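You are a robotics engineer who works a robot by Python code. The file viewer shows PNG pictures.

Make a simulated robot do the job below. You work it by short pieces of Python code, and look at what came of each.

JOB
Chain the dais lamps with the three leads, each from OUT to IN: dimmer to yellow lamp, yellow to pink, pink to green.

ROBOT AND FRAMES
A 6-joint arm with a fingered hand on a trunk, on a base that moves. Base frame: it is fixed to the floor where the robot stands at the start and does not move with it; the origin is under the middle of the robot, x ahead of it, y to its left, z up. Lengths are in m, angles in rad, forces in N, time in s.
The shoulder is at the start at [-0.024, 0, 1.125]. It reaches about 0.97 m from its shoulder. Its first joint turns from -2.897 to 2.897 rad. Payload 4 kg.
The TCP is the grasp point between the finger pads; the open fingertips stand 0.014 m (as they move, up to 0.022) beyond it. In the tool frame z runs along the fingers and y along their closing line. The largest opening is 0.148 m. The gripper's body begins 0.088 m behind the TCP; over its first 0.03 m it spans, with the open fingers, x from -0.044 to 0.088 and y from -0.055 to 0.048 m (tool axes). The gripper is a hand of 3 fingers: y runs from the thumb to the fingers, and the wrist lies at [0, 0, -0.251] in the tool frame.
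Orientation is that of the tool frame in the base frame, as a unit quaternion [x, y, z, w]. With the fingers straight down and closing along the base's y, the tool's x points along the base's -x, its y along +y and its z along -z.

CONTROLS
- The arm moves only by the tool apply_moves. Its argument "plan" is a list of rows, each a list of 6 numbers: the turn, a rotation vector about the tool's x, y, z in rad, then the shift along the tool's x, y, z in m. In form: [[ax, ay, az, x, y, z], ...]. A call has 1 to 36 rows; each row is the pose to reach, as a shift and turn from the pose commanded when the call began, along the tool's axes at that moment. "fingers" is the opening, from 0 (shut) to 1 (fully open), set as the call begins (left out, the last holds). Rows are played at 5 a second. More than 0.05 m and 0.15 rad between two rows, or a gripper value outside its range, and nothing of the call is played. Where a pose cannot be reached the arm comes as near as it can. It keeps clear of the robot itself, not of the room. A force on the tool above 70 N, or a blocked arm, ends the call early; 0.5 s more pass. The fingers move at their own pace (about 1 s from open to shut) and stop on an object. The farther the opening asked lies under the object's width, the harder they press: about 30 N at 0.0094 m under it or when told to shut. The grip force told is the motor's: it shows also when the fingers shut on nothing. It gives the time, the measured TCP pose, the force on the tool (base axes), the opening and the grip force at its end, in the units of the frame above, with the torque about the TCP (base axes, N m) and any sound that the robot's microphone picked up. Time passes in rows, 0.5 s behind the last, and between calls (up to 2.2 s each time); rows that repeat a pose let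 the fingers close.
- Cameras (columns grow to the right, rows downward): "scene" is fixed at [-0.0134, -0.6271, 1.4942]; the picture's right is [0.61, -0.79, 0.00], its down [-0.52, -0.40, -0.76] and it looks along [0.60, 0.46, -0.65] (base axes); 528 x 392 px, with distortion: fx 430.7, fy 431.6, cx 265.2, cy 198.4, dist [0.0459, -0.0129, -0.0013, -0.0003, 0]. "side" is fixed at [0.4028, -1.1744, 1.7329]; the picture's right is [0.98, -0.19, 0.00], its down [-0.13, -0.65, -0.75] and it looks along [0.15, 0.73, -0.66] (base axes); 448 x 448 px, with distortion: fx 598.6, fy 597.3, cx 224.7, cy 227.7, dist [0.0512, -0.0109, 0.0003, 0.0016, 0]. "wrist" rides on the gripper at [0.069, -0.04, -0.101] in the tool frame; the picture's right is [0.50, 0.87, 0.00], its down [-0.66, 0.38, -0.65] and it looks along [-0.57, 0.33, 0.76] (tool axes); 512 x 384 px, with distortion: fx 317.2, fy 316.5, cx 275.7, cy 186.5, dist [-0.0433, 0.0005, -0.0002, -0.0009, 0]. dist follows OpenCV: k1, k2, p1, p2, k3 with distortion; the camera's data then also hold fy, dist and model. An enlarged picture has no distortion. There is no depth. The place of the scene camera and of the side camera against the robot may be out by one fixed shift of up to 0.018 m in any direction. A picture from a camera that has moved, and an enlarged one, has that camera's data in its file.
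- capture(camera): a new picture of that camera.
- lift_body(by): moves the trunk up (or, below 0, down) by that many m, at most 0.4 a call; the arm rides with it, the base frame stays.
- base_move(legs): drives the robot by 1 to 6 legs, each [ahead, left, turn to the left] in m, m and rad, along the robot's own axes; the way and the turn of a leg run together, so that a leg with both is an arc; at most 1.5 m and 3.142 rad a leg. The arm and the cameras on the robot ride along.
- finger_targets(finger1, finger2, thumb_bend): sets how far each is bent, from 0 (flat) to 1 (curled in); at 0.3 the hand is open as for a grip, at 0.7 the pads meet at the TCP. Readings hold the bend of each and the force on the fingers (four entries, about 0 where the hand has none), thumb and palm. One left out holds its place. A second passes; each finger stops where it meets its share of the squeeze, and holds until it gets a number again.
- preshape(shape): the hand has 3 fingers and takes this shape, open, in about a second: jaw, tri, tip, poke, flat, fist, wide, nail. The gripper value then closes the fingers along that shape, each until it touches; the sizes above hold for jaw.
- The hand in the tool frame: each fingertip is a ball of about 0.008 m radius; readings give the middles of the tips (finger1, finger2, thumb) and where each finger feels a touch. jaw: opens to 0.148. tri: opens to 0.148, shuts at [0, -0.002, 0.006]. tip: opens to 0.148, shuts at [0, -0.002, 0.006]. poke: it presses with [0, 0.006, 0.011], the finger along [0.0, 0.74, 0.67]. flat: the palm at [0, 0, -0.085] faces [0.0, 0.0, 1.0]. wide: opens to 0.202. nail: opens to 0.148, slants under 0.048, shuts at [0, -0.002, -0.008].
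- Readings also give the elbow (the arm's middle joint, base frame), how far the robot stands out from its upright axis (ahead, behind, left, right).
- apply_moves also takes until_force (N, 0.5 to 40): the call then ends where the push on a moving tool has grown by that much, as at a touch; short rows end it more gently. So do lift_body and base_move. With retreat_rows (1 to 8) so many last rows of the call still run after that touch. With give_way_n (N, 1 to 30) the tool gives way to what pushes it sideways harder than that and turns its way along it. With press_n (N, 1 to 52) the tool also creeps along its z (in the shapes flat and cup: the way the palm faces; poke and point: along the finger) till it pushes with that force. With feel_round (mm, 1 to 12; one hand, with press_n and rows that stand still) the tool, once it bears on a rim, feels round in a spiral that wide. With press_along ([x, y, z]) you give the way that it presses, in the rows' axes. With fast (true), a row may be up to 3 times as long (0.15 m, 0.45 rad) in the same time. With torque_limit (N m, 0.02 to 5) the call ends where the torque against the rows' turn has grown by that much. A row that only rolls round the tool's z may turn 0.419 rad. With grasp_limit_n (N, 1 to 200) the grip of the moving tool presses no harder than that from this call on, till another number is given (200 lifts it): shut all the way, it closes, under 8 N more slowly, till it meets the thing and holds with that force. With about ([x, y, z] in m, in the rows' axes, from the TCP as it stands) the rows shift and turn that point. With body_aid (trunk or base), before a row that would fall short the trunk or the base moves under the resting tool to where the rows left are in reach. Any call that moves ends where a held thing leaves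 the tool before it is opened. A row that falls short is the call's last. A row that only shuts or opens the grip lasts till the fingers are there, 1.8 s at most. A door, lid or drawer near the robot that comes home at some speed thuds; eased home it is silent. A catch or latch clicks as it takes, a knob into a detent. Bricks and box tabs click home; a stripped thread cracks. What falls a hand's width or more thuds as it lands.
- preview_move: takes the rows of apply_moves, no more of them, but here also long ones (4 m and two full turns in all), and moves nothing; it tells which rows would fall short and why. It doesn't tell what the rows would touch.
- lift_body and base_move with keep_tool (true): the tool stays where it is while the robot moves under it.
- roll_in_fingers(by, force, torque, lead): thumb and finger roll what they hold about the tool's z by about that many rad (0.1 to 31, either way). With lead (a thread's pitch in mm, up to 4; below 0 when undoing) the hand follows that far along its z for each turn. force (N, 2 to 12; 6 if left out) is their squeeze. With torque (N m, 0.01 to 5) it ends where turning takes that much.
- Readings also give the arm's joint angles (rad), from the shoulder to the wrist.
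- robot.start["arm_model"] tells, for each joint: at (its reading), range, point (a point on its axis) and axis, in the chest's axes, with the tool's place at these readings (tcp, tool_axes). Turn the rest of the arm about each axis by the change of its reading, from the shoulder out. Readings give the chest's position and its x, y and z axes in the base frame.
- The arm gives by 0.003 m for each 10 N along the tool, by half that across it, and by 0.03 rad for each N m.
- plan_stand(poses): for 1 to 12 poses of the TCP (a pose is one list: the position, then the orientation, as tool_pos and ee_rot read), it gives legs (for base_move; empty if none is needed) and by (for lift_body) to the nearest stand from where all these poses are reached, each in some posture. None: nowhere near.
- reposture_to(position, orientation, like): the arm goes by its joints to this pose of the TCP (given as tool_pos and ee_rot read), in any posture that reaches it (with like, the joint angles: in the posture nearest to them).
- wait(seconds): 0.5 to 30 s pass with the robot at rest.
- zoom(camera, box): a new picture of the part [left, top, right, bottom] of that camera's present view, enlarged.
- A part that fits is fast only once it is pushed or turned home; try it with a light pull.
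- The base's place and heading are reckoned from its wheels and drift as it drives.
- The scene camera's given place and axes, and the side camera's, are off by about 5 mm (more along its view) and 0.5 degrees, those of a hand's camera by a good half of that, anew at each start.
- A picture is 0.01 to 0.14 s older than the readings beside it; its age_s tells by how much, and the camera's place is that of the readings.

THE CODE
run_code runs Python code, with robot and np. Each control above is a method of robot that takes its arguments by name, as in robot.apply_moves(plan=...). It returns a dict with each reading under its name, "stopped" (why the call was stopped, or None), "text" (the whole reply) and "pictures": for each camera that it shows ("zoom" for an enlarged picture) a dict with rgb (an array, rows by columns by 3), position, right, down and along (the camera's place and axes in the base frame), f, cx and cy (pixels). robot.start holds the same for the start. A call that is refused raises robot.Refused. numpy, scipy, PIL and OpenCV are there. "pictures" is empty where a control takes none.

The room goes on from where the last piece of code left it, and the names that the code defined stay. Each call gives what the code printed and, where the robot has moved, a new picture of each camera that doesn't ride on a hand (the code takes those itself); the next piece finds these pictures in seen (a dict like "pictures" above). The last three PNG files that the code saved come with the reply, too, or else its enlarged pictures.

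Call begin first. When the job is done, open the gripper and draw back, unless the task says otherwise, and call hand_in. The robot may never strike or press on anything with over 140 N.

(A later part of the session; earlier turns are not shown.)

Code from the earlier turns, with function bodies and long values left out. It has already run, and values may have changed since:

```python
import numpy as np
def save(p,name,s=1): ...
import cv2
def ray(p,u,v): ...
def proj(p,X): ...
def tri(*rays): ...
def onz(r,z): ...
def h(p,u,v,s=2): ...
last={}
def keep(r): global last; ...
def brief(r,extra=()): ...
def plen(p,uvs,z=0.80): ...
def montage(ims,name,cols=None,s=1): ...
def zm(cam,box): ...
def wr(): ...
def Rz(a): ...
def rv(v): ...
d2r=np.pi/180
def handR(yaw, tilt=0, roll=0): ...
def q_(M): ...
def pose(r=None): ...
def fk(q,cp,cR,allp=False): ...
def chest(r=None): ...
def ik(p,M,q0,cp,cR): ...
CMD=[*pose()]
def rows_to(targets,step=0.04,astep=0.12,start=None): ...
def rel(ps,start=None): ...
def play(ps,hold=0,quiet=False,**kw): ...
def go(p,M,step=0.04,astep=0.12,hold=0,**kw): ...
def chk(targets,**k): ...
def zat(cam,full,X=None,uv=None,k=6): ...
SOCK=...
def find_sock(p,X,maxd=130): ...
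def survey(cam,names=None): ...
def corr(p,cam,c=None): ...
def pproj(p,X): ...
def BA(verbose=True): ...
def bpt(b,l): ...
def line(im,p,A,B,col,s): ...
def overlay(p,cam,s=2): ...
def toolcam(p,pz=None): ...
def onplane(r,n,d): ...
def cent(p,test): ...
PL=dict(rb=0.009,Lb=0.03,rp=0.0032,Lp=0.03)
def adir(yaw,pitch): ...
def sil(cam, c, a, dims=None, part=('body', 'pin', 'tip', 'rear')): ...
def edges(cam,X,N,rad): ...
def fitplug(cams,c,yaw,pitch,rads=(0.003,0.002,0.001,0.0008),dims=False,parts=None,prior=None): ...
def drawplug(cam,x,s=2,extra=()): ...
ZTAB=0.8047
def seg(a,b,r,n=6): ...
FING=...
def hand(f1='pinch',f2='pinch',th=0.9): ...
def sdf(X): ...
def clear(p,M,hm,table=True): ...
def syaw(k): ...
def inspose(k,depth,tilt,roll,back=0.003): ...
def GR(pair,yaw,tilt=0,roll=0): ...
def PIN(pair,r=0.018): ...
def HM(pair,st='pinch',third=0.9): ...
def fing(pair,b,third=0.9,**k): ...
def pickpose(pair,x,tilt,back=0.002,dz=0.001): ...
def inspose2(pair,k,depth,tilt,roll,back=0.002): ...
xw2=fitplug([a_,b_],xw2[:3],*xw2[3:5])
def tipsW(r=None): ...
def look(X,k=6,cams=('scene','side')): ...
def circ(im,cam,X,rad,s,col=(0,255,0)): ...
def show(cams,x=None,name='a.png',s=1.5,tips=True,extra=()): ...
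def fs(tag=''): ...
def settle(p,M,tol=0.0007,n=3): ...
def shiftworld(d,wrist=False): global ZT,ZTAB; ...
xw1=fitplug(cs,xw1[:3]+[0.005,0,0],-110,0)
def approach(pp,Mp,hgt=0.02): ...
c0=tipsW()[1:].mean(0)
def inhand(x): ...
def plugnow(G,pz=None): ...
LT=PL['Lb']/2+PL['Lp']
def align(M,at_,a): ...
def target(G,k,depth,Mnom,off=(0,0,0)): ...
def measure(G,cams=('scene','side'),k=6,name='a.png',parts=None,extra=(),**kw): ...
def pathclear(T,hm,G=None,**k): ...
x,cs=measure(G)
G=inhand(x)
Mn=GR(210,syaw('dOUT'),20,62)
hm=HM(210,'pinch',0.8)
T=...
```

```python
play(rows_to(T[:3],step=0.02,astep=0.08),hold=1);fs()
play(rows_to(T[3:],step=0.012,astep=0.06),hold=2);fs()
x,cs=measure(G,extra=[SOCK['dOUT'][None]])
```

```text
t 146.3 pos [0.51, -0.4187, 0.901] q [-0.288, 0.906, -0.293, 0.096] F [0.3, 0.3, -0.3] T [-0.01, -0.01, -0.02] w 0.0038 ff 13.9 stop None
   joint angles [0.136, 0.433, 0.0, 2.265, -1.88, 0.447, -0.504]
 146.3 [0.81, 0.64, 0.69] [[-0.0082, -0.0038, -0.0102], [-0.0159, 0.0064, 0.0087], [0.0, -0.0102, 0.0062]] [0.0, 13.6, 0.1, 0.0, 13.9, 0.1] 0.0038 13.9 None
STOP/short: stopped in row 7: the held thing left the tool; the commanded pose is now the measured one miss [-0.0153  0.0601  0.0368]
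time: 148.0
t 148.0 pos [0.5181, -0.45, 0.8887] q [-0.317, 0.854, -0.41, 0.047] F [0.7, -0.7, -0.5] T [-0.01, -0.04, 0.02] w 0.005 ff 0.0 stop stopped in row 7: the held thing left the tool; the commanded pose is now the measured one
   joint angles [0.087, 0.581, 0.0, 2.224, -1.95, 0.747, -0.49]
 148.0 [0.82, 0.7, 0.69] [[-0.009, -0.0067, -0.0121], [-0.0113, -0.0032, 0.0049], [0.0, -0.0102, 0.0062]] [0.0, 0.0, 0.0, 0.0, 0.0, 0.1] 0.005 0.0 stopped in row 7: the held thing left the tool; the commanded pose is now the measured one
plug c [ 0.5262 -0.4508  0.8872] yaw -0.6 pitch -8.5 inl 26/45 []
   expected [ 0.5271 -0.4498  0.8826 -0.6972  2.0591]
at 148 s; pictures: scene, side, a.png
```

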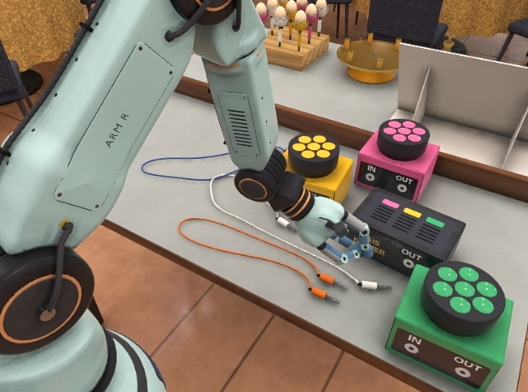

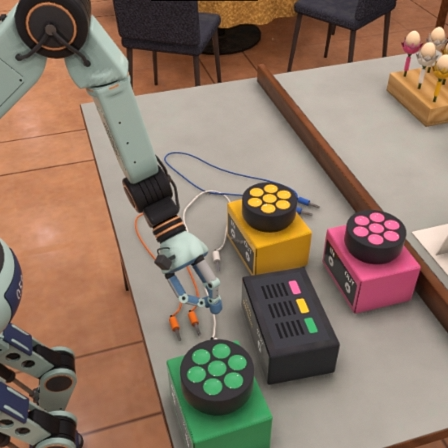

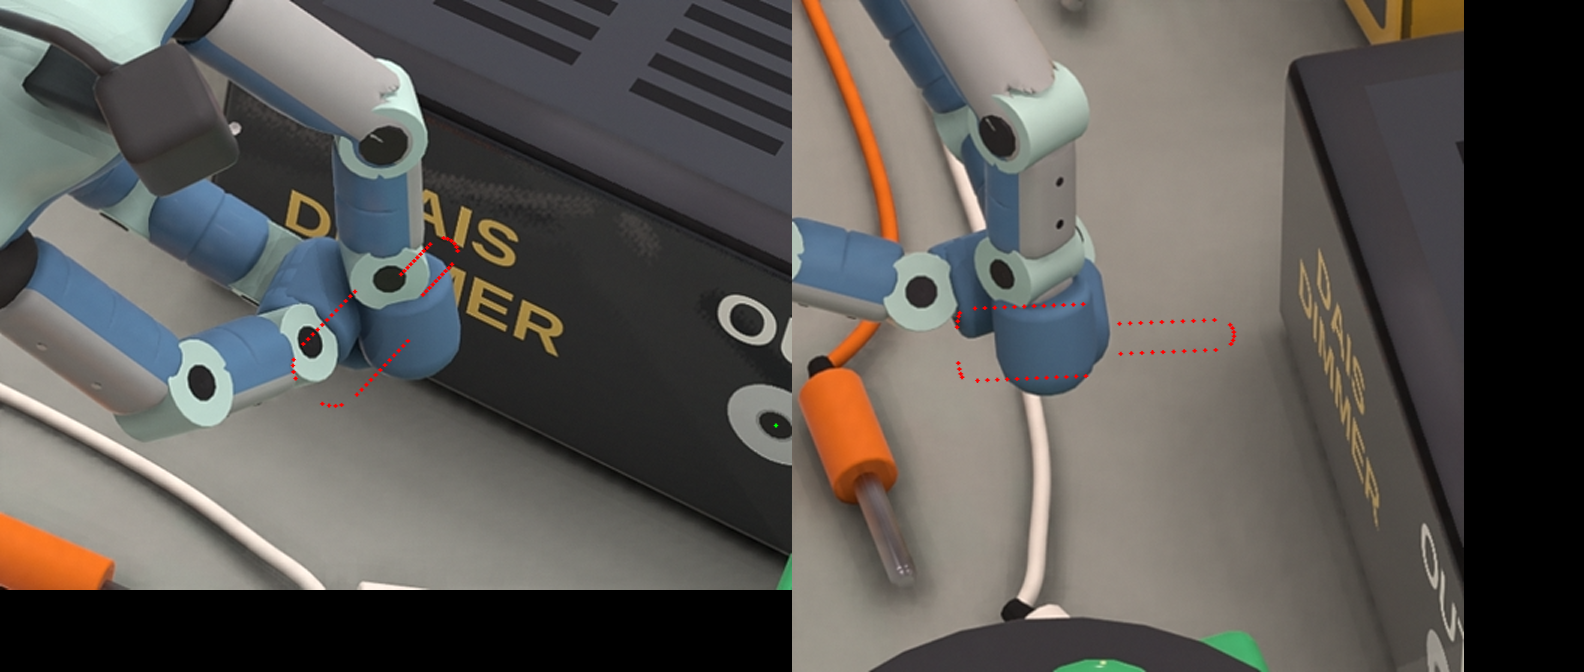

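```python
keep(robot.wait(seconds=2));fs()
CMD[:]=pose()
play(rows_to([(CMD[0]+[-0.02,0.02,0.08],GR(210,0,20,20)),(np.array([0.47,-0.33,1.02]),GR(210,-60,10,0))]),hold=1);fs()
keep(robot.apply_moves(plan=[[0]*6]*3,fingers=0.23));fs()
keep(robot.preshape(shape='nail'));fs('nail')
A=[];B=[];C=[]
for f in (0.3,0.2,0.1,0.0):
    keep(robot.apply_moves(plan=[[0]*6]*3,fingers=f));fs(str(f))
    if f in(0.2,0.1):
        cs=look(pose()[0]+[0,0,0.015],5);A+= [circ(cv2.resize(c_['rgb'],None,fx=1.5,fy=1.5),c_,tipsW(),0.008,1.5) for c_ in cs]
montage(A,'a.png',2)
cs=look([0.53,-0.48,0.81],4);show(cs,None,'b.png',tips=False)
```

```text
150.0 [0.82, 0.7, 0.69] [[-0.009, -0.0067, -0.0121], [-0.0113, -0.0032, 0.0049], [0.0, -0.0102, 0.0062]] [0.0, 0.0, 0.0, 0.1, 0.0, 0.0] 0.005 0.1 None
t 153.5 pos [0.4682, -0.3313, 1.0199] q [0.258, 0.962, -0.06, 0.061] F [0.7, 0.1, 0.3] T [-0.01, 0.02, 0.01] w 0.005 ff 0.1 stop None
   joint angles [0.122, 0.099, 0.0, 2.114, -0.19, 0.7, -1.023]
 153.5 [0.82, 0.7, 0.69] [[-0.009, -0.0067, -0.0121], [-0.0113, -0.0032, 0.0049], [0.0, -0.0102, 0.0062]] [0.0, 0.0, 0.0, 0.0, 0.1, 0.1] 0.005 0.1 None
 154.4 [0.61, 0.61, 0.61] [[0.0215, 0.0118, 0.0056], [-0.0204, 0.012, 0.0054], [0.0002, -0.0253, 0.0062]] [0.0, 0.1, 0.0, 0.0, 0.0, 0.0] 0.0337 0.1 None
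nail 155.3 [0.31, 0.31, 0.32] [[0.0704, 0.0395, 0.0074], [-0.0694, 0.0392, 0.0062], [0.0002, -0.0816, 0.0066]] [0.0, 0.1, 0.0, 0.0, 0.1, 0.0] 0.1406 0.0 None
0.3 158.1 [0.63, 0.63, 0.51] [[0.0244, 0.0153, -0.0078], [-0.0247, 0.0148, -0.0083], [0.0005, -0.0304, -0.0079]] [0.0, 0.0, 0.0, 0.0, 0.0, 0.0] 0.0462 0.1 None
0.2 159.7 [0.67, 0.67, 0.55] [[0.019, 0.0114, -0.0077], [-0.0191, 0.0113, -0.0083], [0.0001, -0.0228, -0.0083]] [0.1, 0.0, 0.0, 0.0, 0.0, 0.0] 0.0276 0.1 None
0.1 161.2 [0.72, 0.71, 0.6] [[0.0125, 0.0074, -0.0083], [-0.0131, 0.0081, -0.0078], [-0.0002, -0.0149, -0.008]] [0.0, 0.0, 0.0, 0.0, 0.0, 0.0] 0.0135 0.0 None
0.0 162.8 [0.75, 0.75, 0.83] [[0.0063, 0.0039, -0.0083], [-0.0054, 0.0045, -0.0073], [0.0, -0.0052, -0.0079]] [0.1, 0.0, 0.0, 0.0, 0.0, 0.0] 0.0001 30.1 None
at 163 s; pictures: scene, side, a.png, b.png
```

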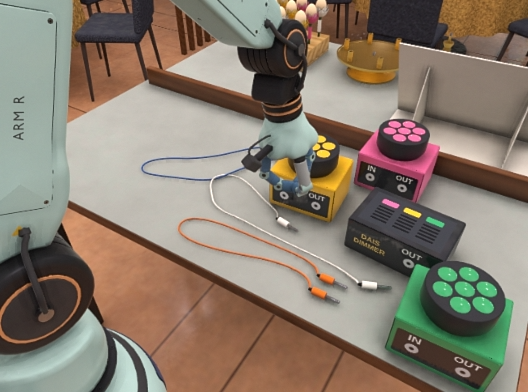

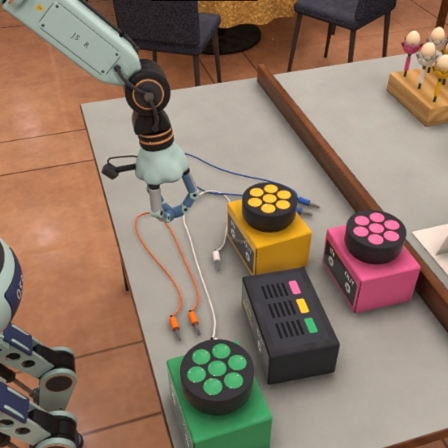

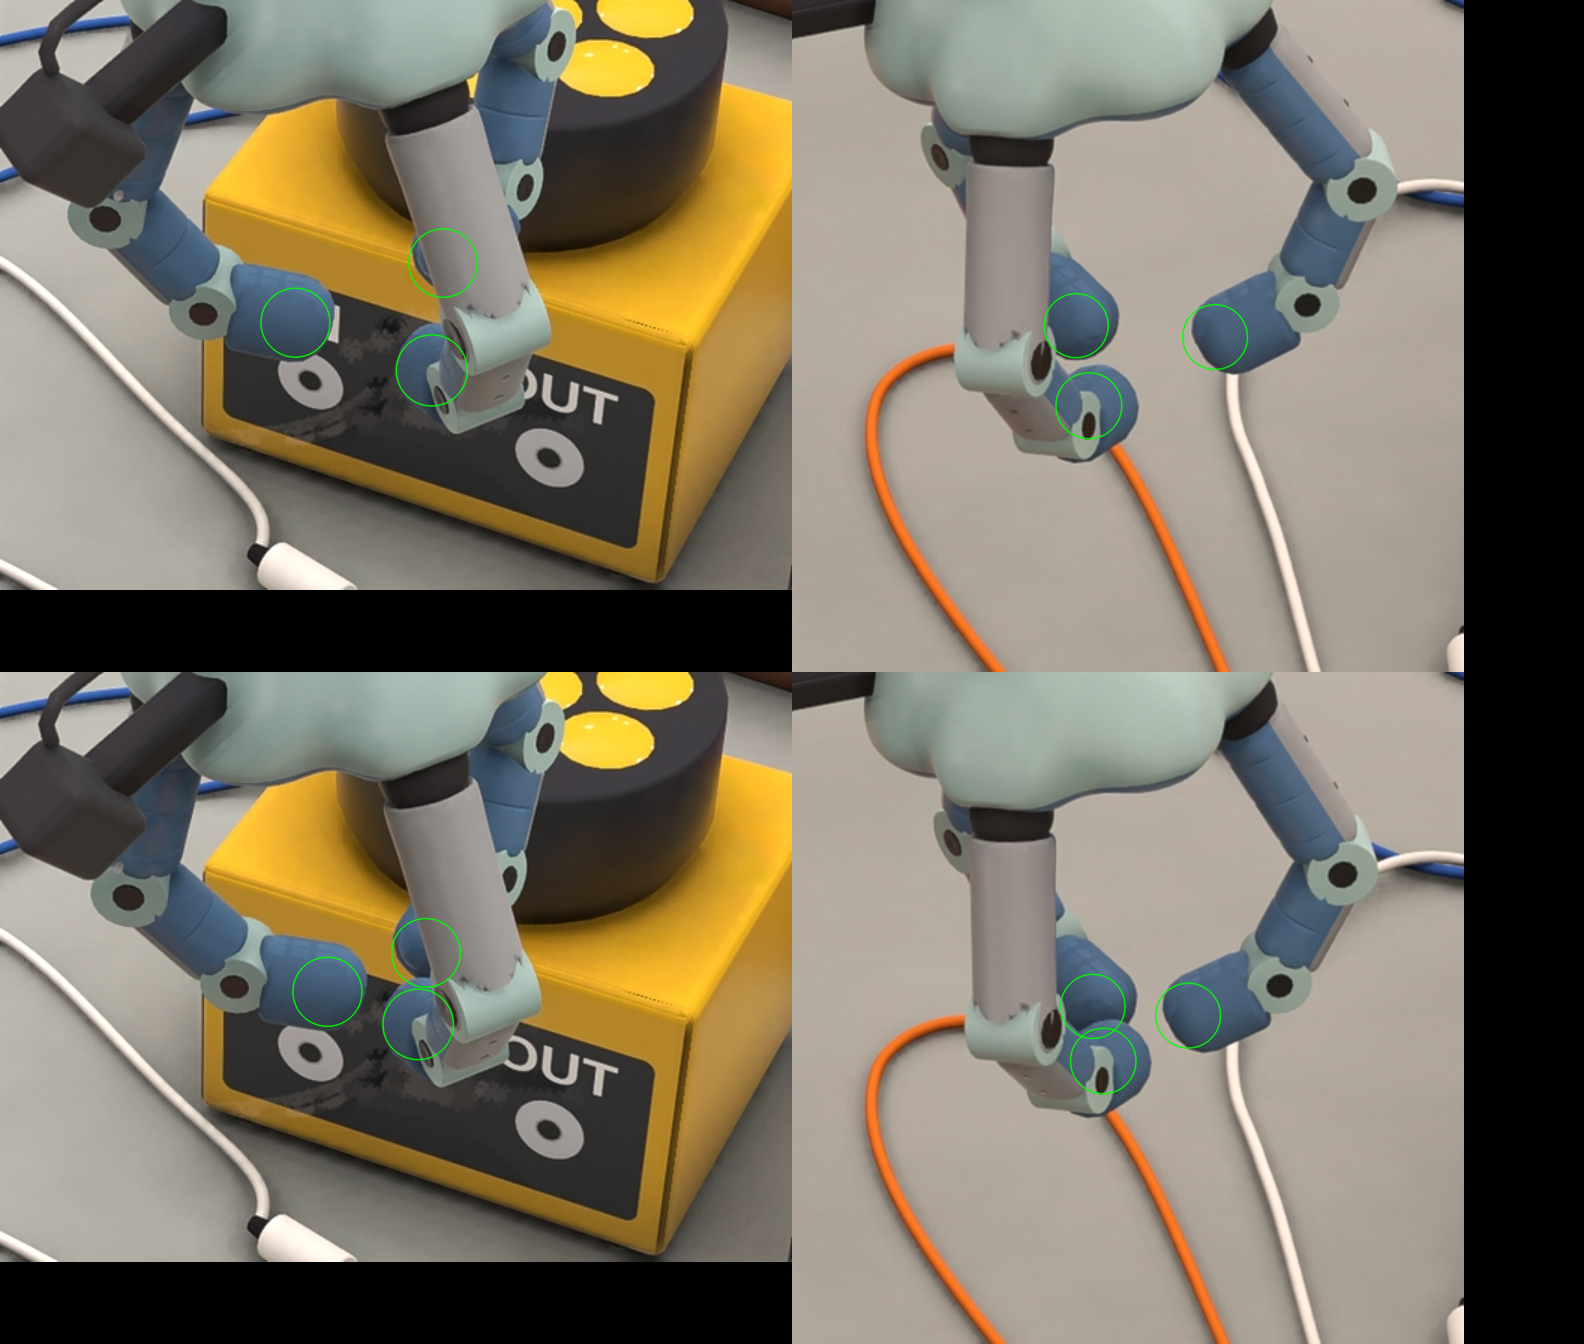

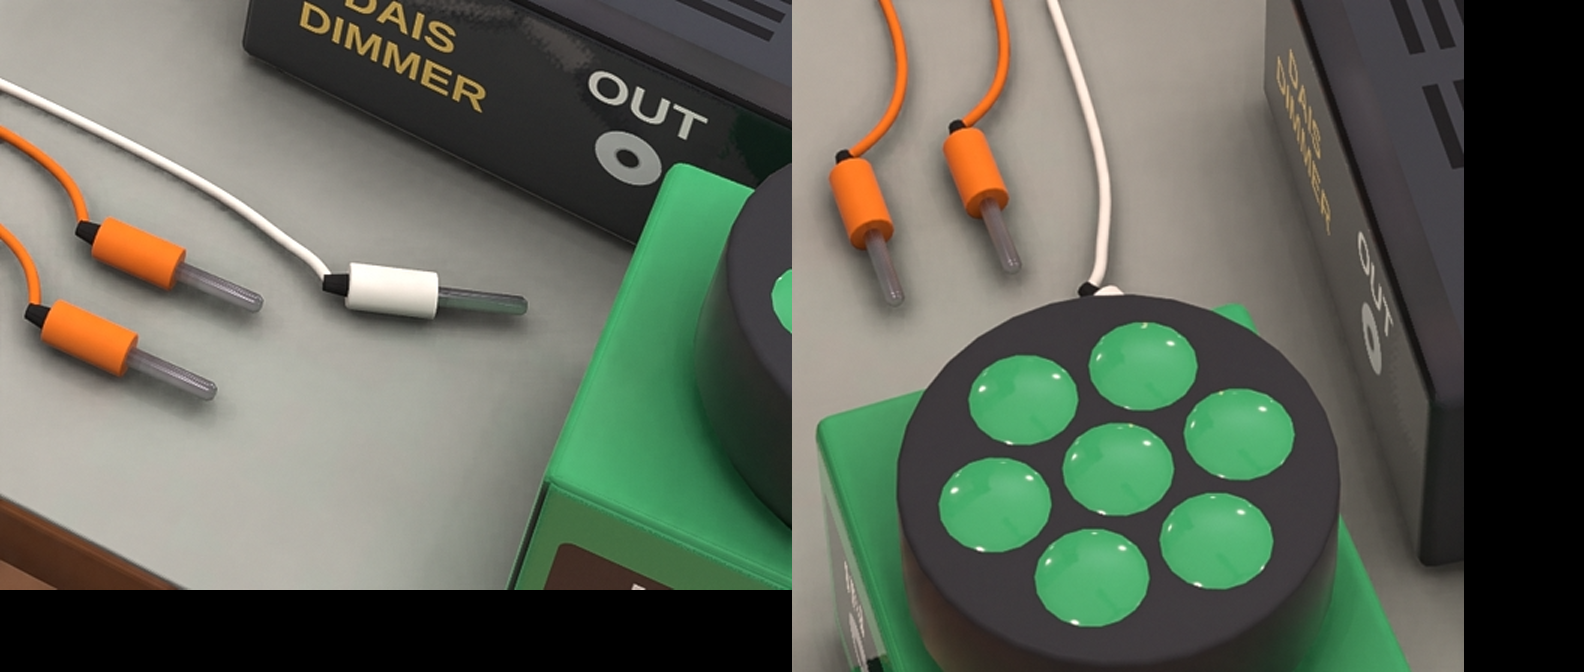

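```python
c_=cs[0]
ce=onz(h(c_,393,290,1.5),ZTAB+0.0075);tp=onz(h(c_,526,306,1.5),ZTAB+0.0075);yw=np.degrees(np.arctan2(*(tp-ce)[1::-1]));print(ce,yw)
keep(robot.preshape(shape='jaw'))
fing(90,0.61,0.9);keep(robot.wait(seconds=1));fs()
def fitflat(cams,c,yaw,**k): return fitplug(cams,np.r_[c[:2],ZTAB+0.0075],yaw,0,prior=[.03,.03,.00003,60,.03],**k)
cs=look(ce,6,('scene',))
xp=fitflat(cs,ce,yw);show(cs,xp,'b.png',tips=False)
for tilt in(10,20,30):
    print(tilt,clear(*pickpose(90,xp,tilt),HM(90,'open'),False),[clear(*inspose2(90,'dOUT',d,tilt,55),HM(90)) for d in(-0.003,0.029)])
```

```text
[ 0.5309 -0.4778  0.8102] -60.67637939554358
 166.0 [0.61, 0.61, 0.94] [[0.0206, 0.0123, 0.0065], [-0.0206, 0.013, 0.006], [-0.0004, 0.0219, -0.0263]] [0.1, 0.0, 0.0, 0.0, 0.1, 0.1] 0.0251 0.1 None
plug c [ 0.5305 -0.4777  0.8102] yaw -60.6 pitch -0.0 inl 55/58 []
10 (np.float64(0.0103), 'f1p', 'd') [(np.float64(0.0021), 'f2d', 'g'), (np.float64(-0.0004), 'palm', 'd')]
20 (np.float64(0.015), 'f1p', 'd') [(np.float64(0.0021), 'f2d', 'g'), (np.float64(0.0054), 'thd', 'd')]
30 (np.float64(0.0197), 'f1p', 'd') [(np.float64(0.0009), 'cam', 'table'), (np.float64(0.0009), 'cam', 'table')]
at 166 s; pictures: scene, side, b.png
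```

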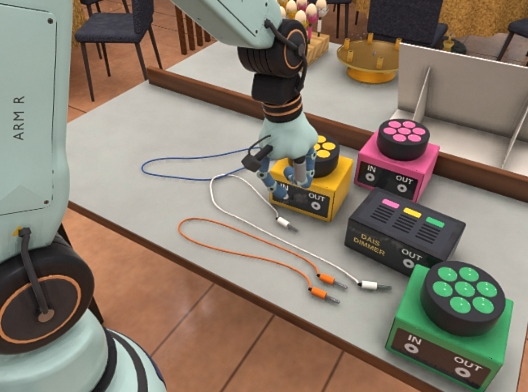

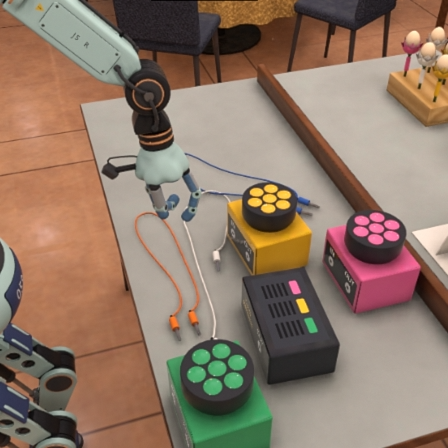

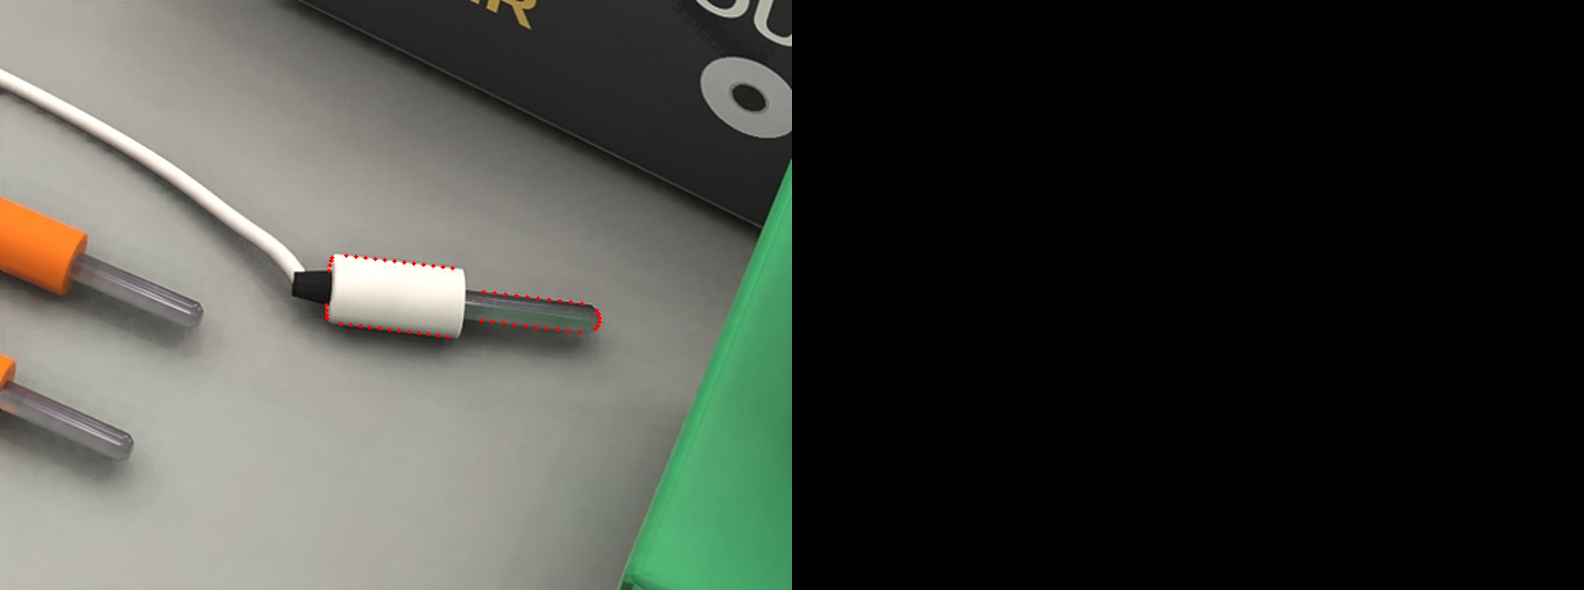

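```python
def PIN(pair,r=0.015): return Rz((pair-90)*d2r)@np.array([0,r/2,0.006])
pp,Mp=pickpose(90,xp,18,back=0.0,dz=0.001)
CMD[:]=pose();T=[(pp+[0,0.02,0.16],Mp),(pp+[0,0,0.05],Mp)];chk(T);pathclear(T,HM(90,'open'))
play(rows_to(T),quiet=True);approach(pp,Mp)
for b in (0.64,0.66,0.675,0.685):
    fing(90,b,None);fs(str(b));print('    ',last['force'],last.get('touch'),tipsW()[:2].ravel())
    if max(last['finger forces'])>11: break
go(CMD[0]+[0,0,0.006],CMD[1],step=0.002,hold=1,quiet=True);fs('lift')
for i in range(5):
    keep(robot.wait(seconds=4));fs();print('    ',last.get('touch'))
cs=look(xp[:3]+[0,0,0.005],6,('scene',))+[corr(wr(),'wrist')]
show(cs,xp)
```

```text
chk err 0.0000 jump 0.12 min|j6| 0.29 [ 0.34  0.56  0.    1.97 -0.59  0.29  1.28]
path clearance (np.float64(0.0202), 'f1m', 'd', array([ 0.526, -0.47 ,  0.865]))
hover err [ 0.4716 -1.8415  0.2113] [-0.0026  0.0027  0.0095]
at [-2.2284  1.2585 -0.0887] [1.0, 0.2, -0.2] [[ 0.5486 -0.4705  0.8119]
 [ 0.5129 -0.4911  0.8128]
 [ 0.5304 -0.4798  0.841 ]]
0.64 174.4 [0.64, 0.64, 0.91] [[0.0159, 0.0092, 0.0059], [-0.0164, 0.0102, 0.0062], [0.0001, 0.0203, -0.0214]] [0.0, 0.1, 0.0, 0.1, 0.1, 0.0] 0.0187 0.1 None
     [-0.4, -0.1, -0.2] None [ 0.5429 -0.47    0.8116  0.5153 -0.4867  0.8117]
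0.66 175.7 [0.66, 0.66, 0.91] [[0.0147, 0.0079, 0.0063], [-0.0129, 0.0062, 0.0059], [0.0001, 0.0203, -0.0214]] [1.7, 1.5, 0.0, 0.0, 0.0, 0.1] 0.0179 1.3 None
     [-0.2, -0.1, -1.2] [[0.0067, 0.0065, 0.0078], [-0.0071, 0.0066, 0.0076], None] [ 0.5413 -0.4696  0.8108  0.5164 -0.4816  0.8108]
0.675 176.8 [0.66, 0.67, 0.9] [[0.0133, 0.0064, 0.0066], [-0.0122, 0.0069, 0.0059], [0.0001, 0.0203, -0.0214]] [6.9, 6.3, 0.0, 0.0, 0.0, 0.0] 0.019 7.6 None
     [0.2, 0.0, 2.2] [[0.0067, 0.0062, 0.0077], [-0.0074, 0.0064, 0.0081], None] [ 0.5415 -0.4697  0.8104  0.5193 -0.4824  0.8113]
0.685 177.8 [0.67, 0.66, 0.91] [[0.0114, 0.0073, 0.0072], [-0.0139, 0.0058, 0.0069], [0.0001, 0.0203, -0.0214]] [8.6, 8.5, 0.1, 0.0, 0.0, 0.0] 0.0185 8.5 None
     [-0.4, -1.2, 3.2] [[0.0077, 0.0056, 0.0084], [-0.0069, 0.0055, 0.0094], None] [ 0.5402 -0.4715  0.8105  0.5174 -0.4826  0.8104]
lift 178.6 [0.67, 0.66, 0.91] [[0.012, 0.0058, 0.0074], [-0.0139, 0.0058, 0.0069], [0.0001, 0.0203, -0.0214]] [7.5, 7.5, 0.0, 0.1, 0.0, 0.1] 0.0186 7.3 None
 182.6 [0.67, 0.66, 0.91] [[0.012, 0.0058, 0.0074], [-0.0139, 0.0058, 0.0069], [0.0001, 0.0203, -0.0214]] [7.5, 7.5, 0.0, 0.1, 0.0, 0.0] 0.0186 7.8 None
     [[0.0075, 0.0051, 0.0074], [-0.0071, 0.0056, 0.0097], None]
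 186.6 [0.67, 0.66, 0.9] [[0.012, 0.0058, 0.0074], [-0.0139, 0.0058, 0.0069], [0.0001, 0.0203, -0.0214]] [7.4, 7.5, 0.0, 0.1, 0.0, 0.0] 0.0187 7.2 None
     [[0.0069, 0.005, 0.0082], [-0.008, 0.0058, 0.0098], None]
 190.6 [0.67, 0.66, 0.91] [[0.012, 0.0058, 0.0074], [-0.0139, 0.0058, 0.0069], [0.0001, 0.0203, -0.0214]] [7.5, 7.4, 0.1, 0.1, 0.0, 0.0] 0.0187 7.5 None
     [[0.0067, 0.0047, 0.0082], [-0.007, 0.0056, 0.0094], None]
 194.6 [0.67, 0.66, 0.91] [[0.012, 0.0058, 0.0074], [-0.0139, 0.0058, 0.0069], [0.0001, 0.0203, -0.0214]] [7.5, 7.5, 0.0, 0.0, 0.0, 0.0] 0.0184 7.8 None
     [[0.0066, 0.0049, 0.0081], [-0.0066, 0.0065, 0.0092], None]
 198.6 [0.67, 0.66, 0.9] [[0.012, 0.0058, 0.0074], [-0.0139, 0.0058, 0.0069], [0.0001, 0.0203, -0.0214]] [7.4, 7.5, 0.1, 0.0, 0.1, 0.1] 0.0187 7.8 None
     [[0.0065, 0.0051, 0.0075], [-0.0068, 0.0065, 0.0087], None]
at 199 s; pictures: scene, side, a.png
```

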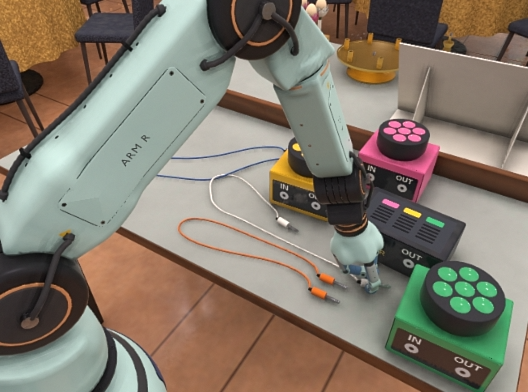

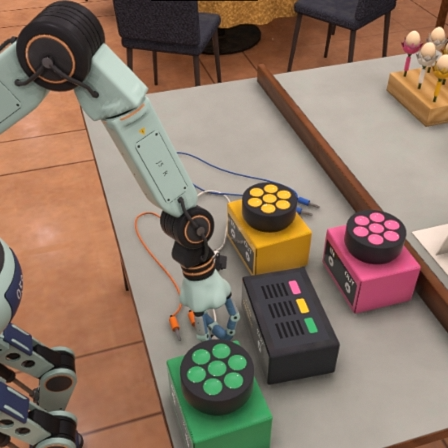

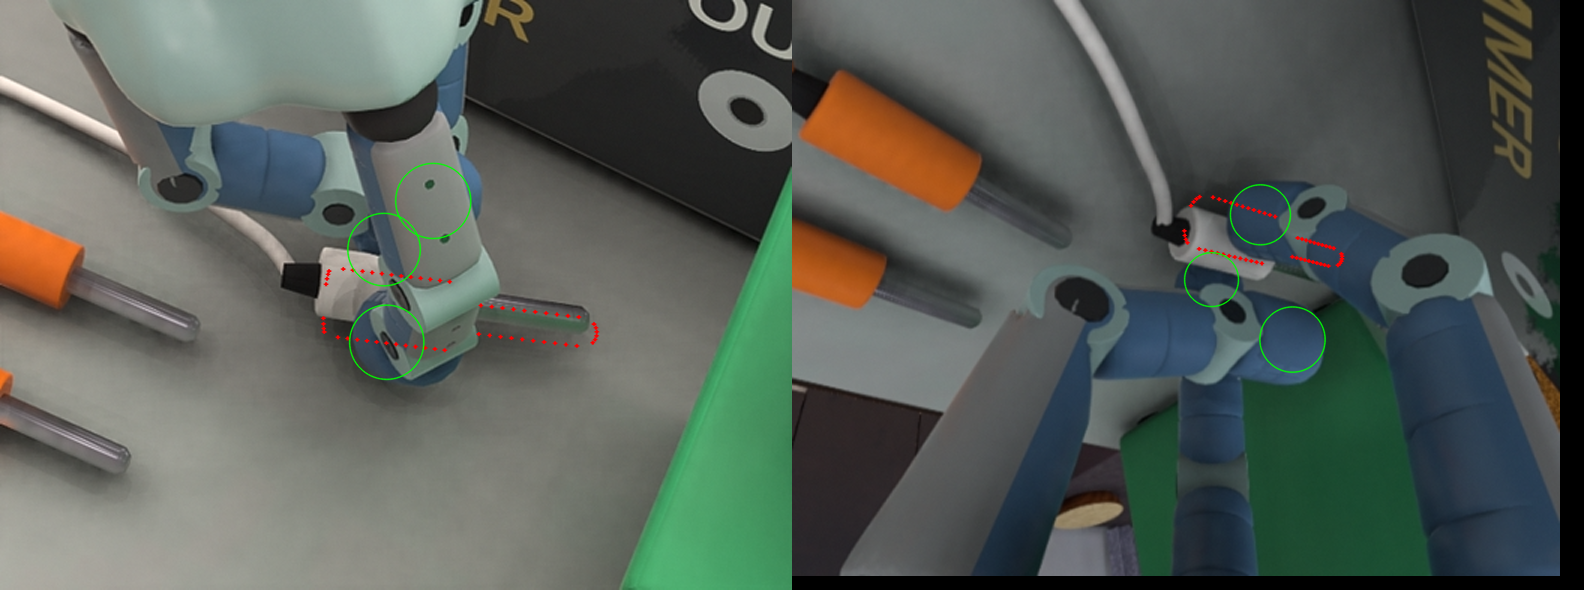

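```python
_hand0=hand
def hand(f1='pinch',f2='pinch',th=0.9):
    S_,nm=_hand0(f1,f2,th);S_[-1]=[0.072,-0.041,-0.107,0.019];return S_,nm
FING['pinch']=[(0.035,-0.095),(0.047,-0.047),(0.032,-0.019),(0.015,0.007)]
LOOSE={'o1':np.r_[0.4545,-0.408,ZTAB+0.0075,-82,0],'o2':np.r_[0.493,-0.403,ZTAB+0.0075,-82,0],'w2':xw2.copy()}
_sdf0=sdf
def sdf(X):
    o=_sdf0(X)
    for k,x in LOOSE.items():
        a=adir(*x[3:5]);t=np.clip((X-x[:3])@a,-0.015,0.035);o[k]=np.linalg.norm(X-x[:3]-t[:,None]*a,axis=1)-0.0075
    return o
G=(np.array([-0.001,0.0068,0.0075]),adir(0,0)@handR(0,18,0))
CMD[:]=pose()
x0=plugnow(G);print(x0)
def place(G,c,M): return np.array(c)-M@G[0],M
T=[place(G,[0.525,-0.478,x0[2]+0.001],GR(90,-30,18)),place(G,[0.53,-0.485,x0[2]+0.002],GR(90,2,18))]
chk(T);pathclear(T,HM(90),G,table=False)
play(rows_to(T,step=0.01,astep=0.06),hold=2);fs();print(last['touch'])
for i in range(3):
    play(rows_to([(CMD[0]+[0.008,0,0.004],CMD[1]),(CMD[0],CMD[1])],step=0.005),quiet=True);fs()
x0=plugnow(G);cs=look(x0[:3]+[0.015,0,0],6)+[corr(wr(),'wrist')];show(cs,x0)
for roll in(40,45,50,55):
    print(roll,[clear(*target(G,'dOUT',d,GR(90,syaw('dOUT'),18,roll)),HM(90)) for d in(-0.003,0.005,0.015,0.029)])
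```

```text
[  0.5283  -0.4769   0.8165 -60.7202  -0.4484]
chk err 0.0000 jump 1.02 min|j6| 0.04 [ 0.54  0.66  0.    1.97  1.09  0.26 -1.61]
path clearance (np.float64(0.0105), 'f2p', 'g', array([ 0.521, -0.484,  0.824]))
STOP/short: stopped in row 21: the held thing left the tool; the commanded pose is now the measured one miss [-0.0004  0.0001 -0.0011]
time: 203.8
t 203.8 pos [0.5208, -0.4842, 0.8224] q [0.685, 0.712, 0.113, 0.111] F [-0.2, 0.0, 0.6] T [0.01, -0.01, -0.01] w 0.0215 ff 1.1 stop stopped in row 21: the held thing left the tool; the commanded pose is now the measured one
   joint angles [0.545, 0.674, 0.0, 1.976, -1.99, -0.255, 1.468]
 203.8 [0.67, 0.66, 0.93] [[0.012, 0.0058, 0.0074], [-0.0139, 0.0058, 0.0069], [0.0004, 0.0226, -0.0236]] [1.3, 1.2, 0.0, 0.0, 0.0, 0.1] 0.0215 1.1 stopped in row 21: the held thing left the tool; the commanded pose is now the measured one
[[0.0097, 0.003, 0.0116], [-0.0085, 0.0103, 0.0155], None]
STOP/short: stopped in row 3: the held thing left the tool; the commanded pose is now the measured one miss [ 0.0063 -0.0012  0.0036]
time: 204.9
 204.9 [0.69, 0.69, 0.92] [[0.0103, 0.0053, 0.0044], [-0.0095, 0.0049, 0.0043], [0.0007, 0.0223, -0.0217]] [0.0, 1.7, 0.0, 0.0, 0.0, 0.0] 0.0182 0.6 stopped in row 3: the held thing left the tool; the commanded pose is now the measured one
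 206.1 [0.68, 0.67, 0.92] [[0.0096, 0.0058, 0.0061], [-0.0112, 0.0057, 0.0063], [0.0, 0.0206, -0.0219]] [0.0, 0.1, 0.0, 0.1, 0.2, 0.0] 0.017 0.0 None
 207.3 [0.68, 0.68, 0.91] [[0.0096, 0.0058, 0.0061], [-0.0112, 0.0057, 0.0063], [0.0, 0.0206, -0.0219]] [0.1, 0.0, 0.0, 0.0, 0.1, 0.0] 0.0171 0.0 None
40 [(np.float64(0.0021), 'f2d', 'g'), (np.float64(0.0045), 'f2d', 'g'), (np.float64(0.0119), 'f2d', 'g'), (np.float64(0.0007), 'thd', 'd')]
45 [(np.float64(0.0028), 'f2d', 'g'), (np.float64(0.0051), 'f2d', 'g'), (np.float64(0.0123), 'f2d', 'g'), (np.float64(0.0007), 'thd', 'd')]
50 [(np.float64(0.0036), 'f2d', 'g'), (np.float64(0.0058), 'f2d', 'g'), (np.float64(0.0127), 'f2d', 'g'), (np.float64(0.0007), 'thd', 'd')]
55 [(np.float64(0.0045), 'f2d', 'g'), (np.float64(0.0065), 'f2d', 'g'), (np.float64(0.0042), 'cam', 'o2'), (np.float64(0.0007), 'thd', 'd')]
at 207 s; pictures: scene, side, a.png
```

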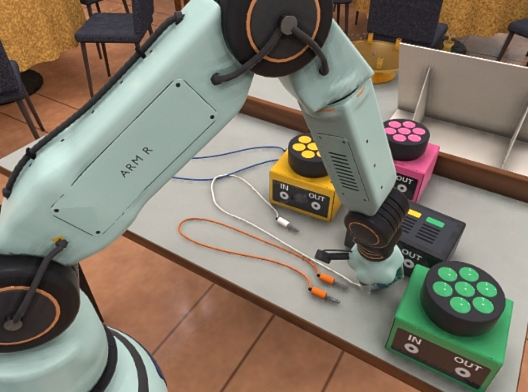

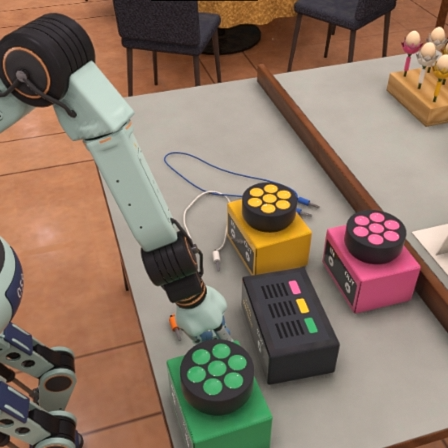

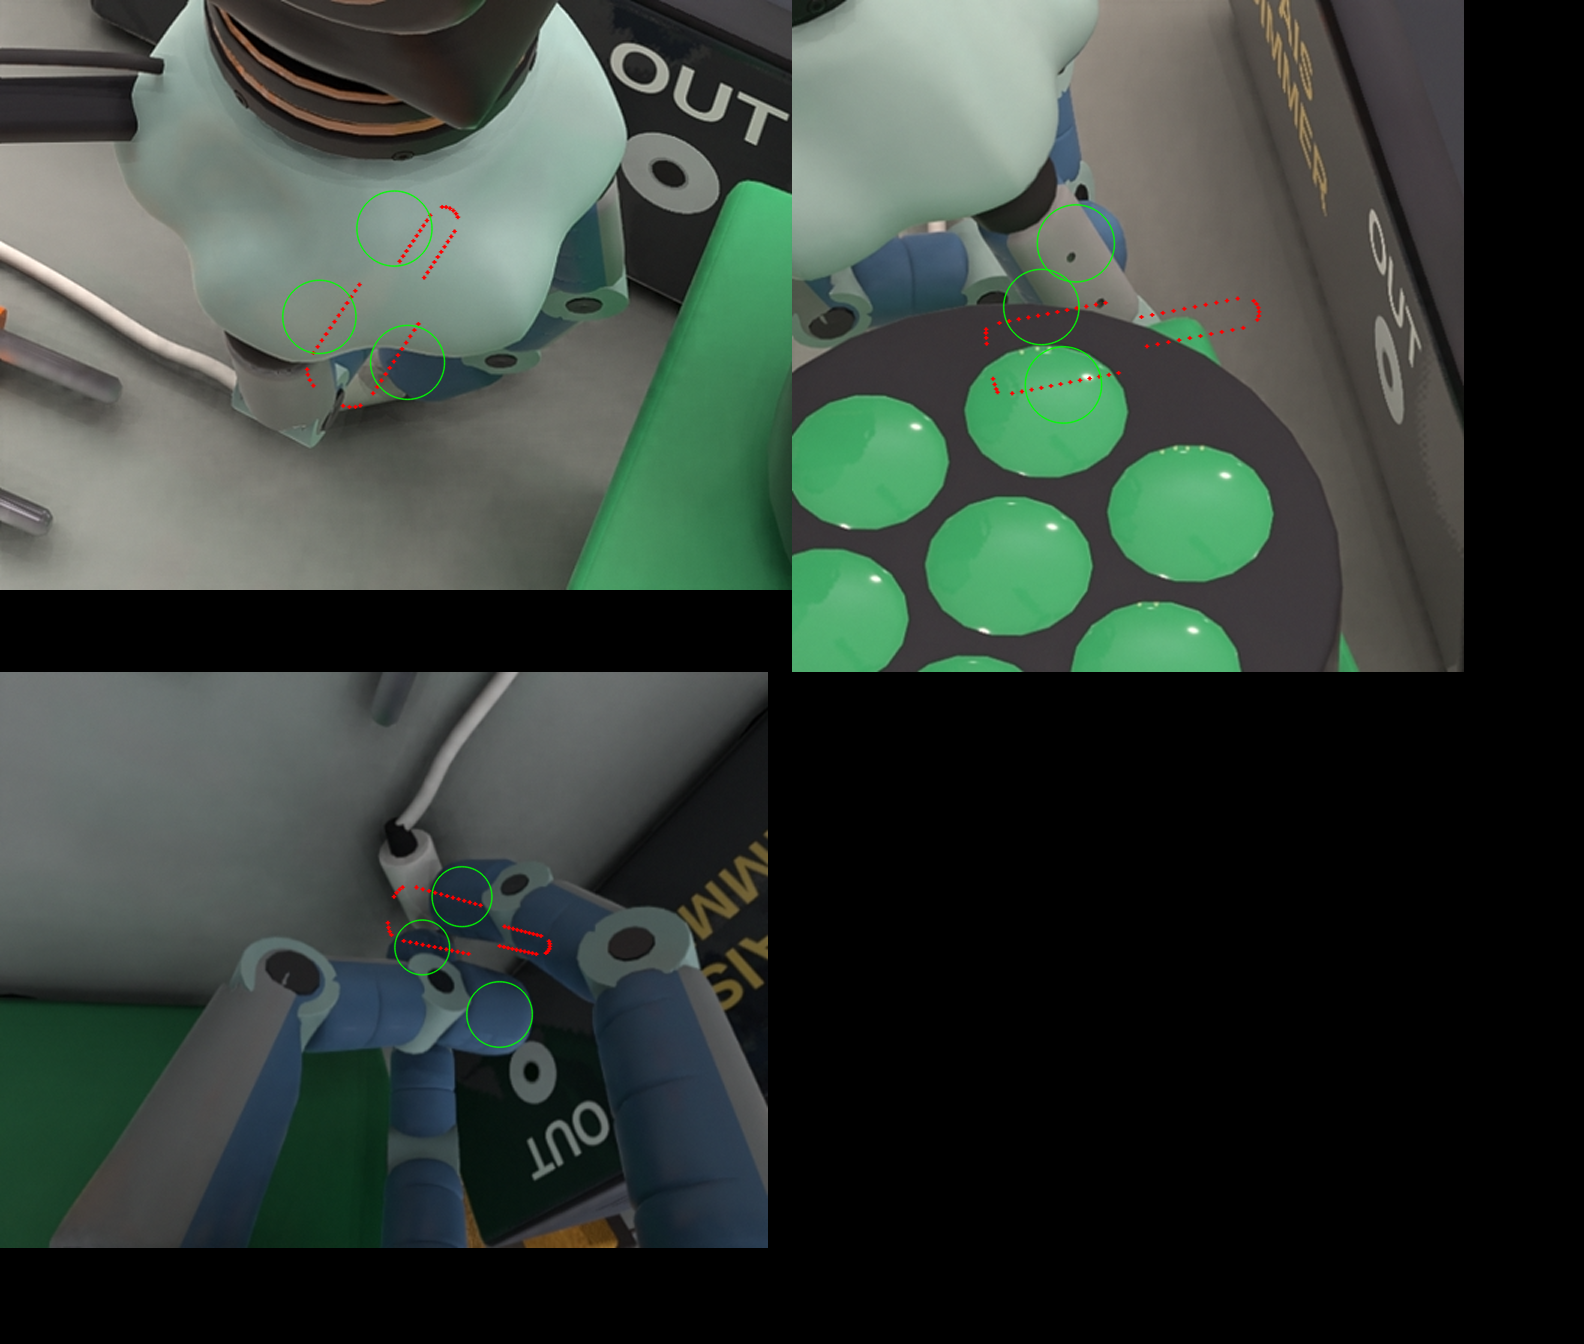

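```python
fing(90,0.61,None);CMD[:]=pose()
T=[(CMD[0]+[-0.02,0.02,0.06],GR(90,2,18,8)),(CMD[0]+[-0.03,0.08,0.2],GR(90,2,18,15))]
e,j=chk(T);pc=pathclear(T,HM(90,'open'),table=False)
if j<0.4 and pc>0.003:
    play(rows_to(T),hold=1)
    p=np.array([0.50,-0.36,1.05]);M=GR(90,0)
    q,e=ik(p,M,[0.25,0.2,0,1.9,0,0.9,-0.3],*chest());print(q,e)
    r=keep(robot.reposture_to(position=p.tolist(),orientation=q_(M).tolist(),like=q.tolist()));brief(r,['joint angles'])
    r=keep(robot.lift_body(by=-0.13,keep_tool=True));print(r['text']);CMD[:]=pose()
```

```text
chk err 0.0420 jump 0.49 min|j6| 0.12 [ 0.4   0.08  0.    2.25 -2.86 -0.28  2.41]
path clearance (np.float64(0.005), 'f2p', 'g', array([ 0.526, -0.483,  0.83 ]))
at 208 s; pictures: scene, side
```

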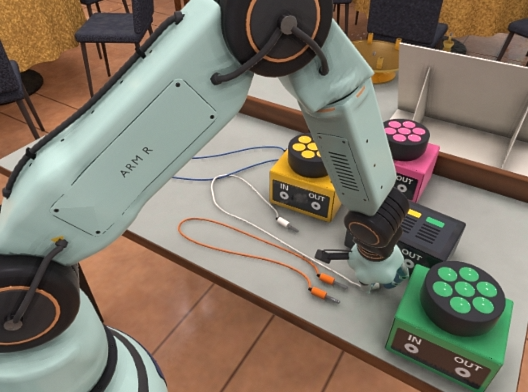

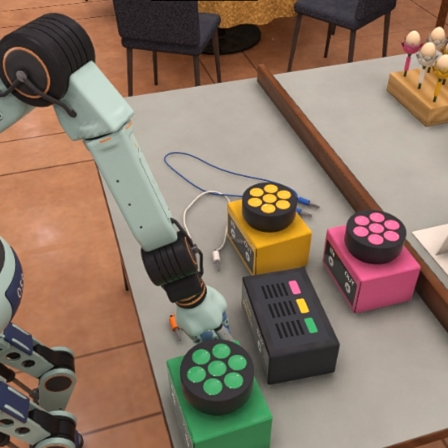

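```python
def safe(T,hm=None,G=None,minc=0.002,table=True,maxjump=0.35,**k):
    e,j=chk(T);pc=pathclear(T,hm,G,table=table) if hm is not None else 1
    ok=e<1e-3 and j<maxjump and pc>minc
    if not ok: print('NOT SAFE, not moving');return None
    return play(rows_to(T,k.pop('step',0.04),k.pop('astep',0.12)),**k)
for tl in(18,30,40,50):
    T=[(CMD[0]+[-0.01,0.01,0.04],GR(90,2,(18+tl)/2,0)),(CMD[0]+[-0.03,0.06,0.2],GR(90,2,tl,0))]
    print(tl);chk(T);pathclear(T,HM(90,'open'),table=False)
```

```text
18
chk err 0.0000 jump 0.15 min|j6| 0.27 [ 0.48  0.15  0.    2.09 -2.74 -0.55  2.32]
path clearance (np.float64(0.0041), 'f2p', 'g', array([ 0.527, -0.483,  0.831]))
30
chk err 0.0000 jump 0.20 min|j6| 0.27 [ 0.54  0.1   0.    2.24 -2.15 -0.4   1.71]
path clearance (np.float64(0.0041), 'f2p', 'g', array([ 0.527, -0.483,  0.831]))
40
chk err 0.0000 jump 0.45 min|j6| 0.29 [ 0.59  0.1   0.    2.36 -1.49 -0.44  1.02]
path clearance (np.float64(0.0042), 'f2p', 'g', array([ 0.527, -0.483,  0.831]))
50
chk err 0.0000 jump 0.47 min|j6| 0.29 [ 0.65  0.14  0.    2.45 -1.08 -0.64  0.57]
path clearance (np.float64(0.0041), 'f2p', 'g', array([ 0.527, -0.483,  0.83 ]))
at 208 s; pictures: none, as the robot has not moved
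```

```python
T=[(CMD[0]+[-0.01,0.01,0.04],GR(90,2,18,0)),(CMD[0]+[-0.03,0.06,0.2],GR(90,2,18,0)),(np.array([0.50,-0.40,1.10]),GR(90,2,18,0))]
if safe(T,HM(90,'open'),table=False,hold=1):
    p=np.array([0.50,-0.36,1.10]);M=GR(90,0)
    q,e=ik(p,M,[0.25,0.2,0,1.9,0,0.9,-0.3],*chest());print(q,e)
    r=keep(robot.reposture_to(position=p.tolist(),orientation=q_(M).tolist(),like=q.tolist()));brief(r,['joint angles'])
    r=keep(robot.lift_body(by=-0.12,keep_tool=True));print(r['text']);CMD[:]=pose()
```

```text
chk err 0.0000 jump 0.15 min|j6| 0.27 [ 0.43  0.02  0.    2.01 -2.86 -0.73  2.5 ]
path clearance (np.float64(0.0041), 'f2p', 'g', array([ 0.527, -0.483,  0.831]))
t 210.7 pos [0.4981, -0.3999, 1.0992] q [0.685, 0.711, 0.114, 0.108] F [0.2, -0.7, -0.1] T [0.03, 0.01, -0.02] w 0.0198 ff 0.0 stop None
   joint angles [0.431, 0.016, 0.0, 2.018, -2.85, -0.726, 2.494]
[ 0.2643  0.1434  0.      1.7912  0.0382  1.0823 -0.2772] 5.330479426148927e-14
t 214.6 pos [0.5003, -0.3589, 1.1005] q [0.707, 0.707, 0.0, -0.002] F [0.0, 0.6, 0.4] T [0.02, 0.01, 0.0] w 0.0198 ff 0.1 stop None
   joint angles [0.264, 0.145, 0.0, 1.789, 0.04, 1.086, -0.278]
time: 217.1
tool_pos: [0.5001, -0.3596, 1.101]
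ee_rot: [0.707, 0.707, 0.0, -0.002]
force: [0.1, -0.5, 0.5]
ft_torque: [-0.04, -0.01, -0.02]
width: 0.02
finger_force: 0.2
shape: fingers
bend: [0.61, 0.61, 0.91]
finger forces: [0.1, 0.1, 0.1, 0.0, 0.0, 0.1]
fingertips: [[0.0211, 0.0125, 0.0059], [-0.0223, 0.0123, 0.0062], [0.0, 0.0206, -0.0219]]
joint angles: [0.283, 0.054, 0.0, 1.48, 0.056, 1.424, -0.283]
elbow: [0.1664, -0.2662, 1.3639]
trunk travel left (down, up): [-0.158, 0.159]
robot x, y, heading: [0.0788, -0.249, 0.006]
stands out: [0.47, 0.315, 0.354, 0.26]
chest position: [0.0109, -0.2499, 1.0173]
chest axes: [[0.9813, 0.0029, -0.1924], [-0.0029, 1.0, 0.0], [0.1924, 0.0006, 0.9813]]
at 217 s; pictures: scene, side
```

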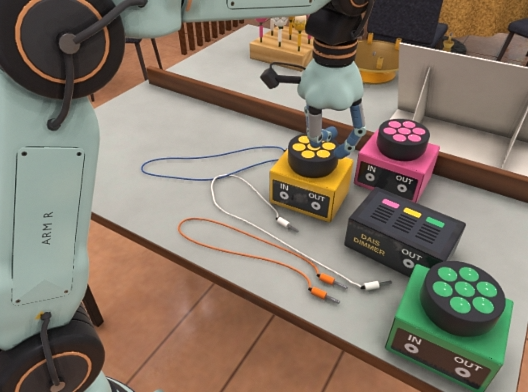

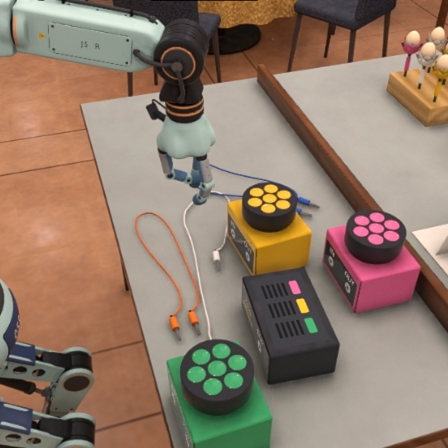

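```python
cs=look([0.535,-0.487,0.81],6,('scene',));show(cs,None,'b.png',tips=False)
def findflat(cam,c0,color='white'):
    # coarse search of a flat plug by its body colour, then edge fit
    hsv=cv2.cvtColor(cam['rgb'],cv2.COLOR_RGB2HSV).astype(int)
    m={'white':(hsv[...,2]>205)&(hsv[...,1]<50),'orange':(hsv[...,0]<20)&(hsv[...,1]>140)&(hsv[...,2]>120),'blue':(abs(hsv[...,0]-110)<10)&(hsv[...,1]>150)}[color].astype(np.uint8)
    sc=cam['f']/np.linalg.norm(np.array(c0)-cam['position']);k=int(0.007*sc)|1
    m=cv2.morphologyEx(m,cv2.MORPH_OPEN,cv2.getStructuringElement(cv2.MORPH_ELLIPSE,(k,k)))
    n,l,st,ce=cv2.connectedComponentsWithStats(m);u0=proj(cam,c0)[0]
    i=1+np.argmin(np.linalg.norm(ce[1:]-u0,axis=1));return onz(ray(cam,*ce[i]),ZTAB+0.008)
c=findflat(cs[0],[0.535,-0.487,0.81]);print(c)
xp=fitflat(cs,c,-35,rads=(0.005,0.004,0.003,0.002,0.001));show(cs,xp,'b.png',tips=False)
FING['nail']=[(0.035,-0.095),(0.053,-0.05),(0.040,-0.022),(0.016,-0.008)]
FING['nailopen']=[(0.035,-0.095),(0.060,-0.052),(0.049,-0.023),(0.026,-0.008)]
for pair in(180,0,90):
    M=GR(pair,xp[3]);p=xp[:3]-M@[0,0,-0.008];print(pair,clear(p,M,hand('nailopen','nailopen','nailopen'),False));chk([(p+[0,0,0.15],M),(p,M)])
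```

```text
[ 0.5353 -0.481   0.8107]
plug c [ 0.5321 -0.4815  0.8102] yaw -38.8 pitch -0.0 inl 56/58 []
180 (np.float64(-0.0048), 'f2p', 'd')
chk err 0.0000 jump 0.14 min|j6| 0.79 [ 0.46  0.54  0.    1.65  0.12  0.79 -1.43]
0 (np.float64(-0.0052), 'f1p', 'g')
chk err 0.0000 jump 0.11 min|j6| 0.79 [0.46 0.53 0.   1.65 0.12 0.79 1.72]
90 (np.float64(-0.0043), 'f2p', 'g')
chk err 0.0000 jump 0.09 min|j6| 0.79 [0.46 0.53 0.   1.65 0.12 0.79 0.15]
at 217 s; pictures: b.png
```

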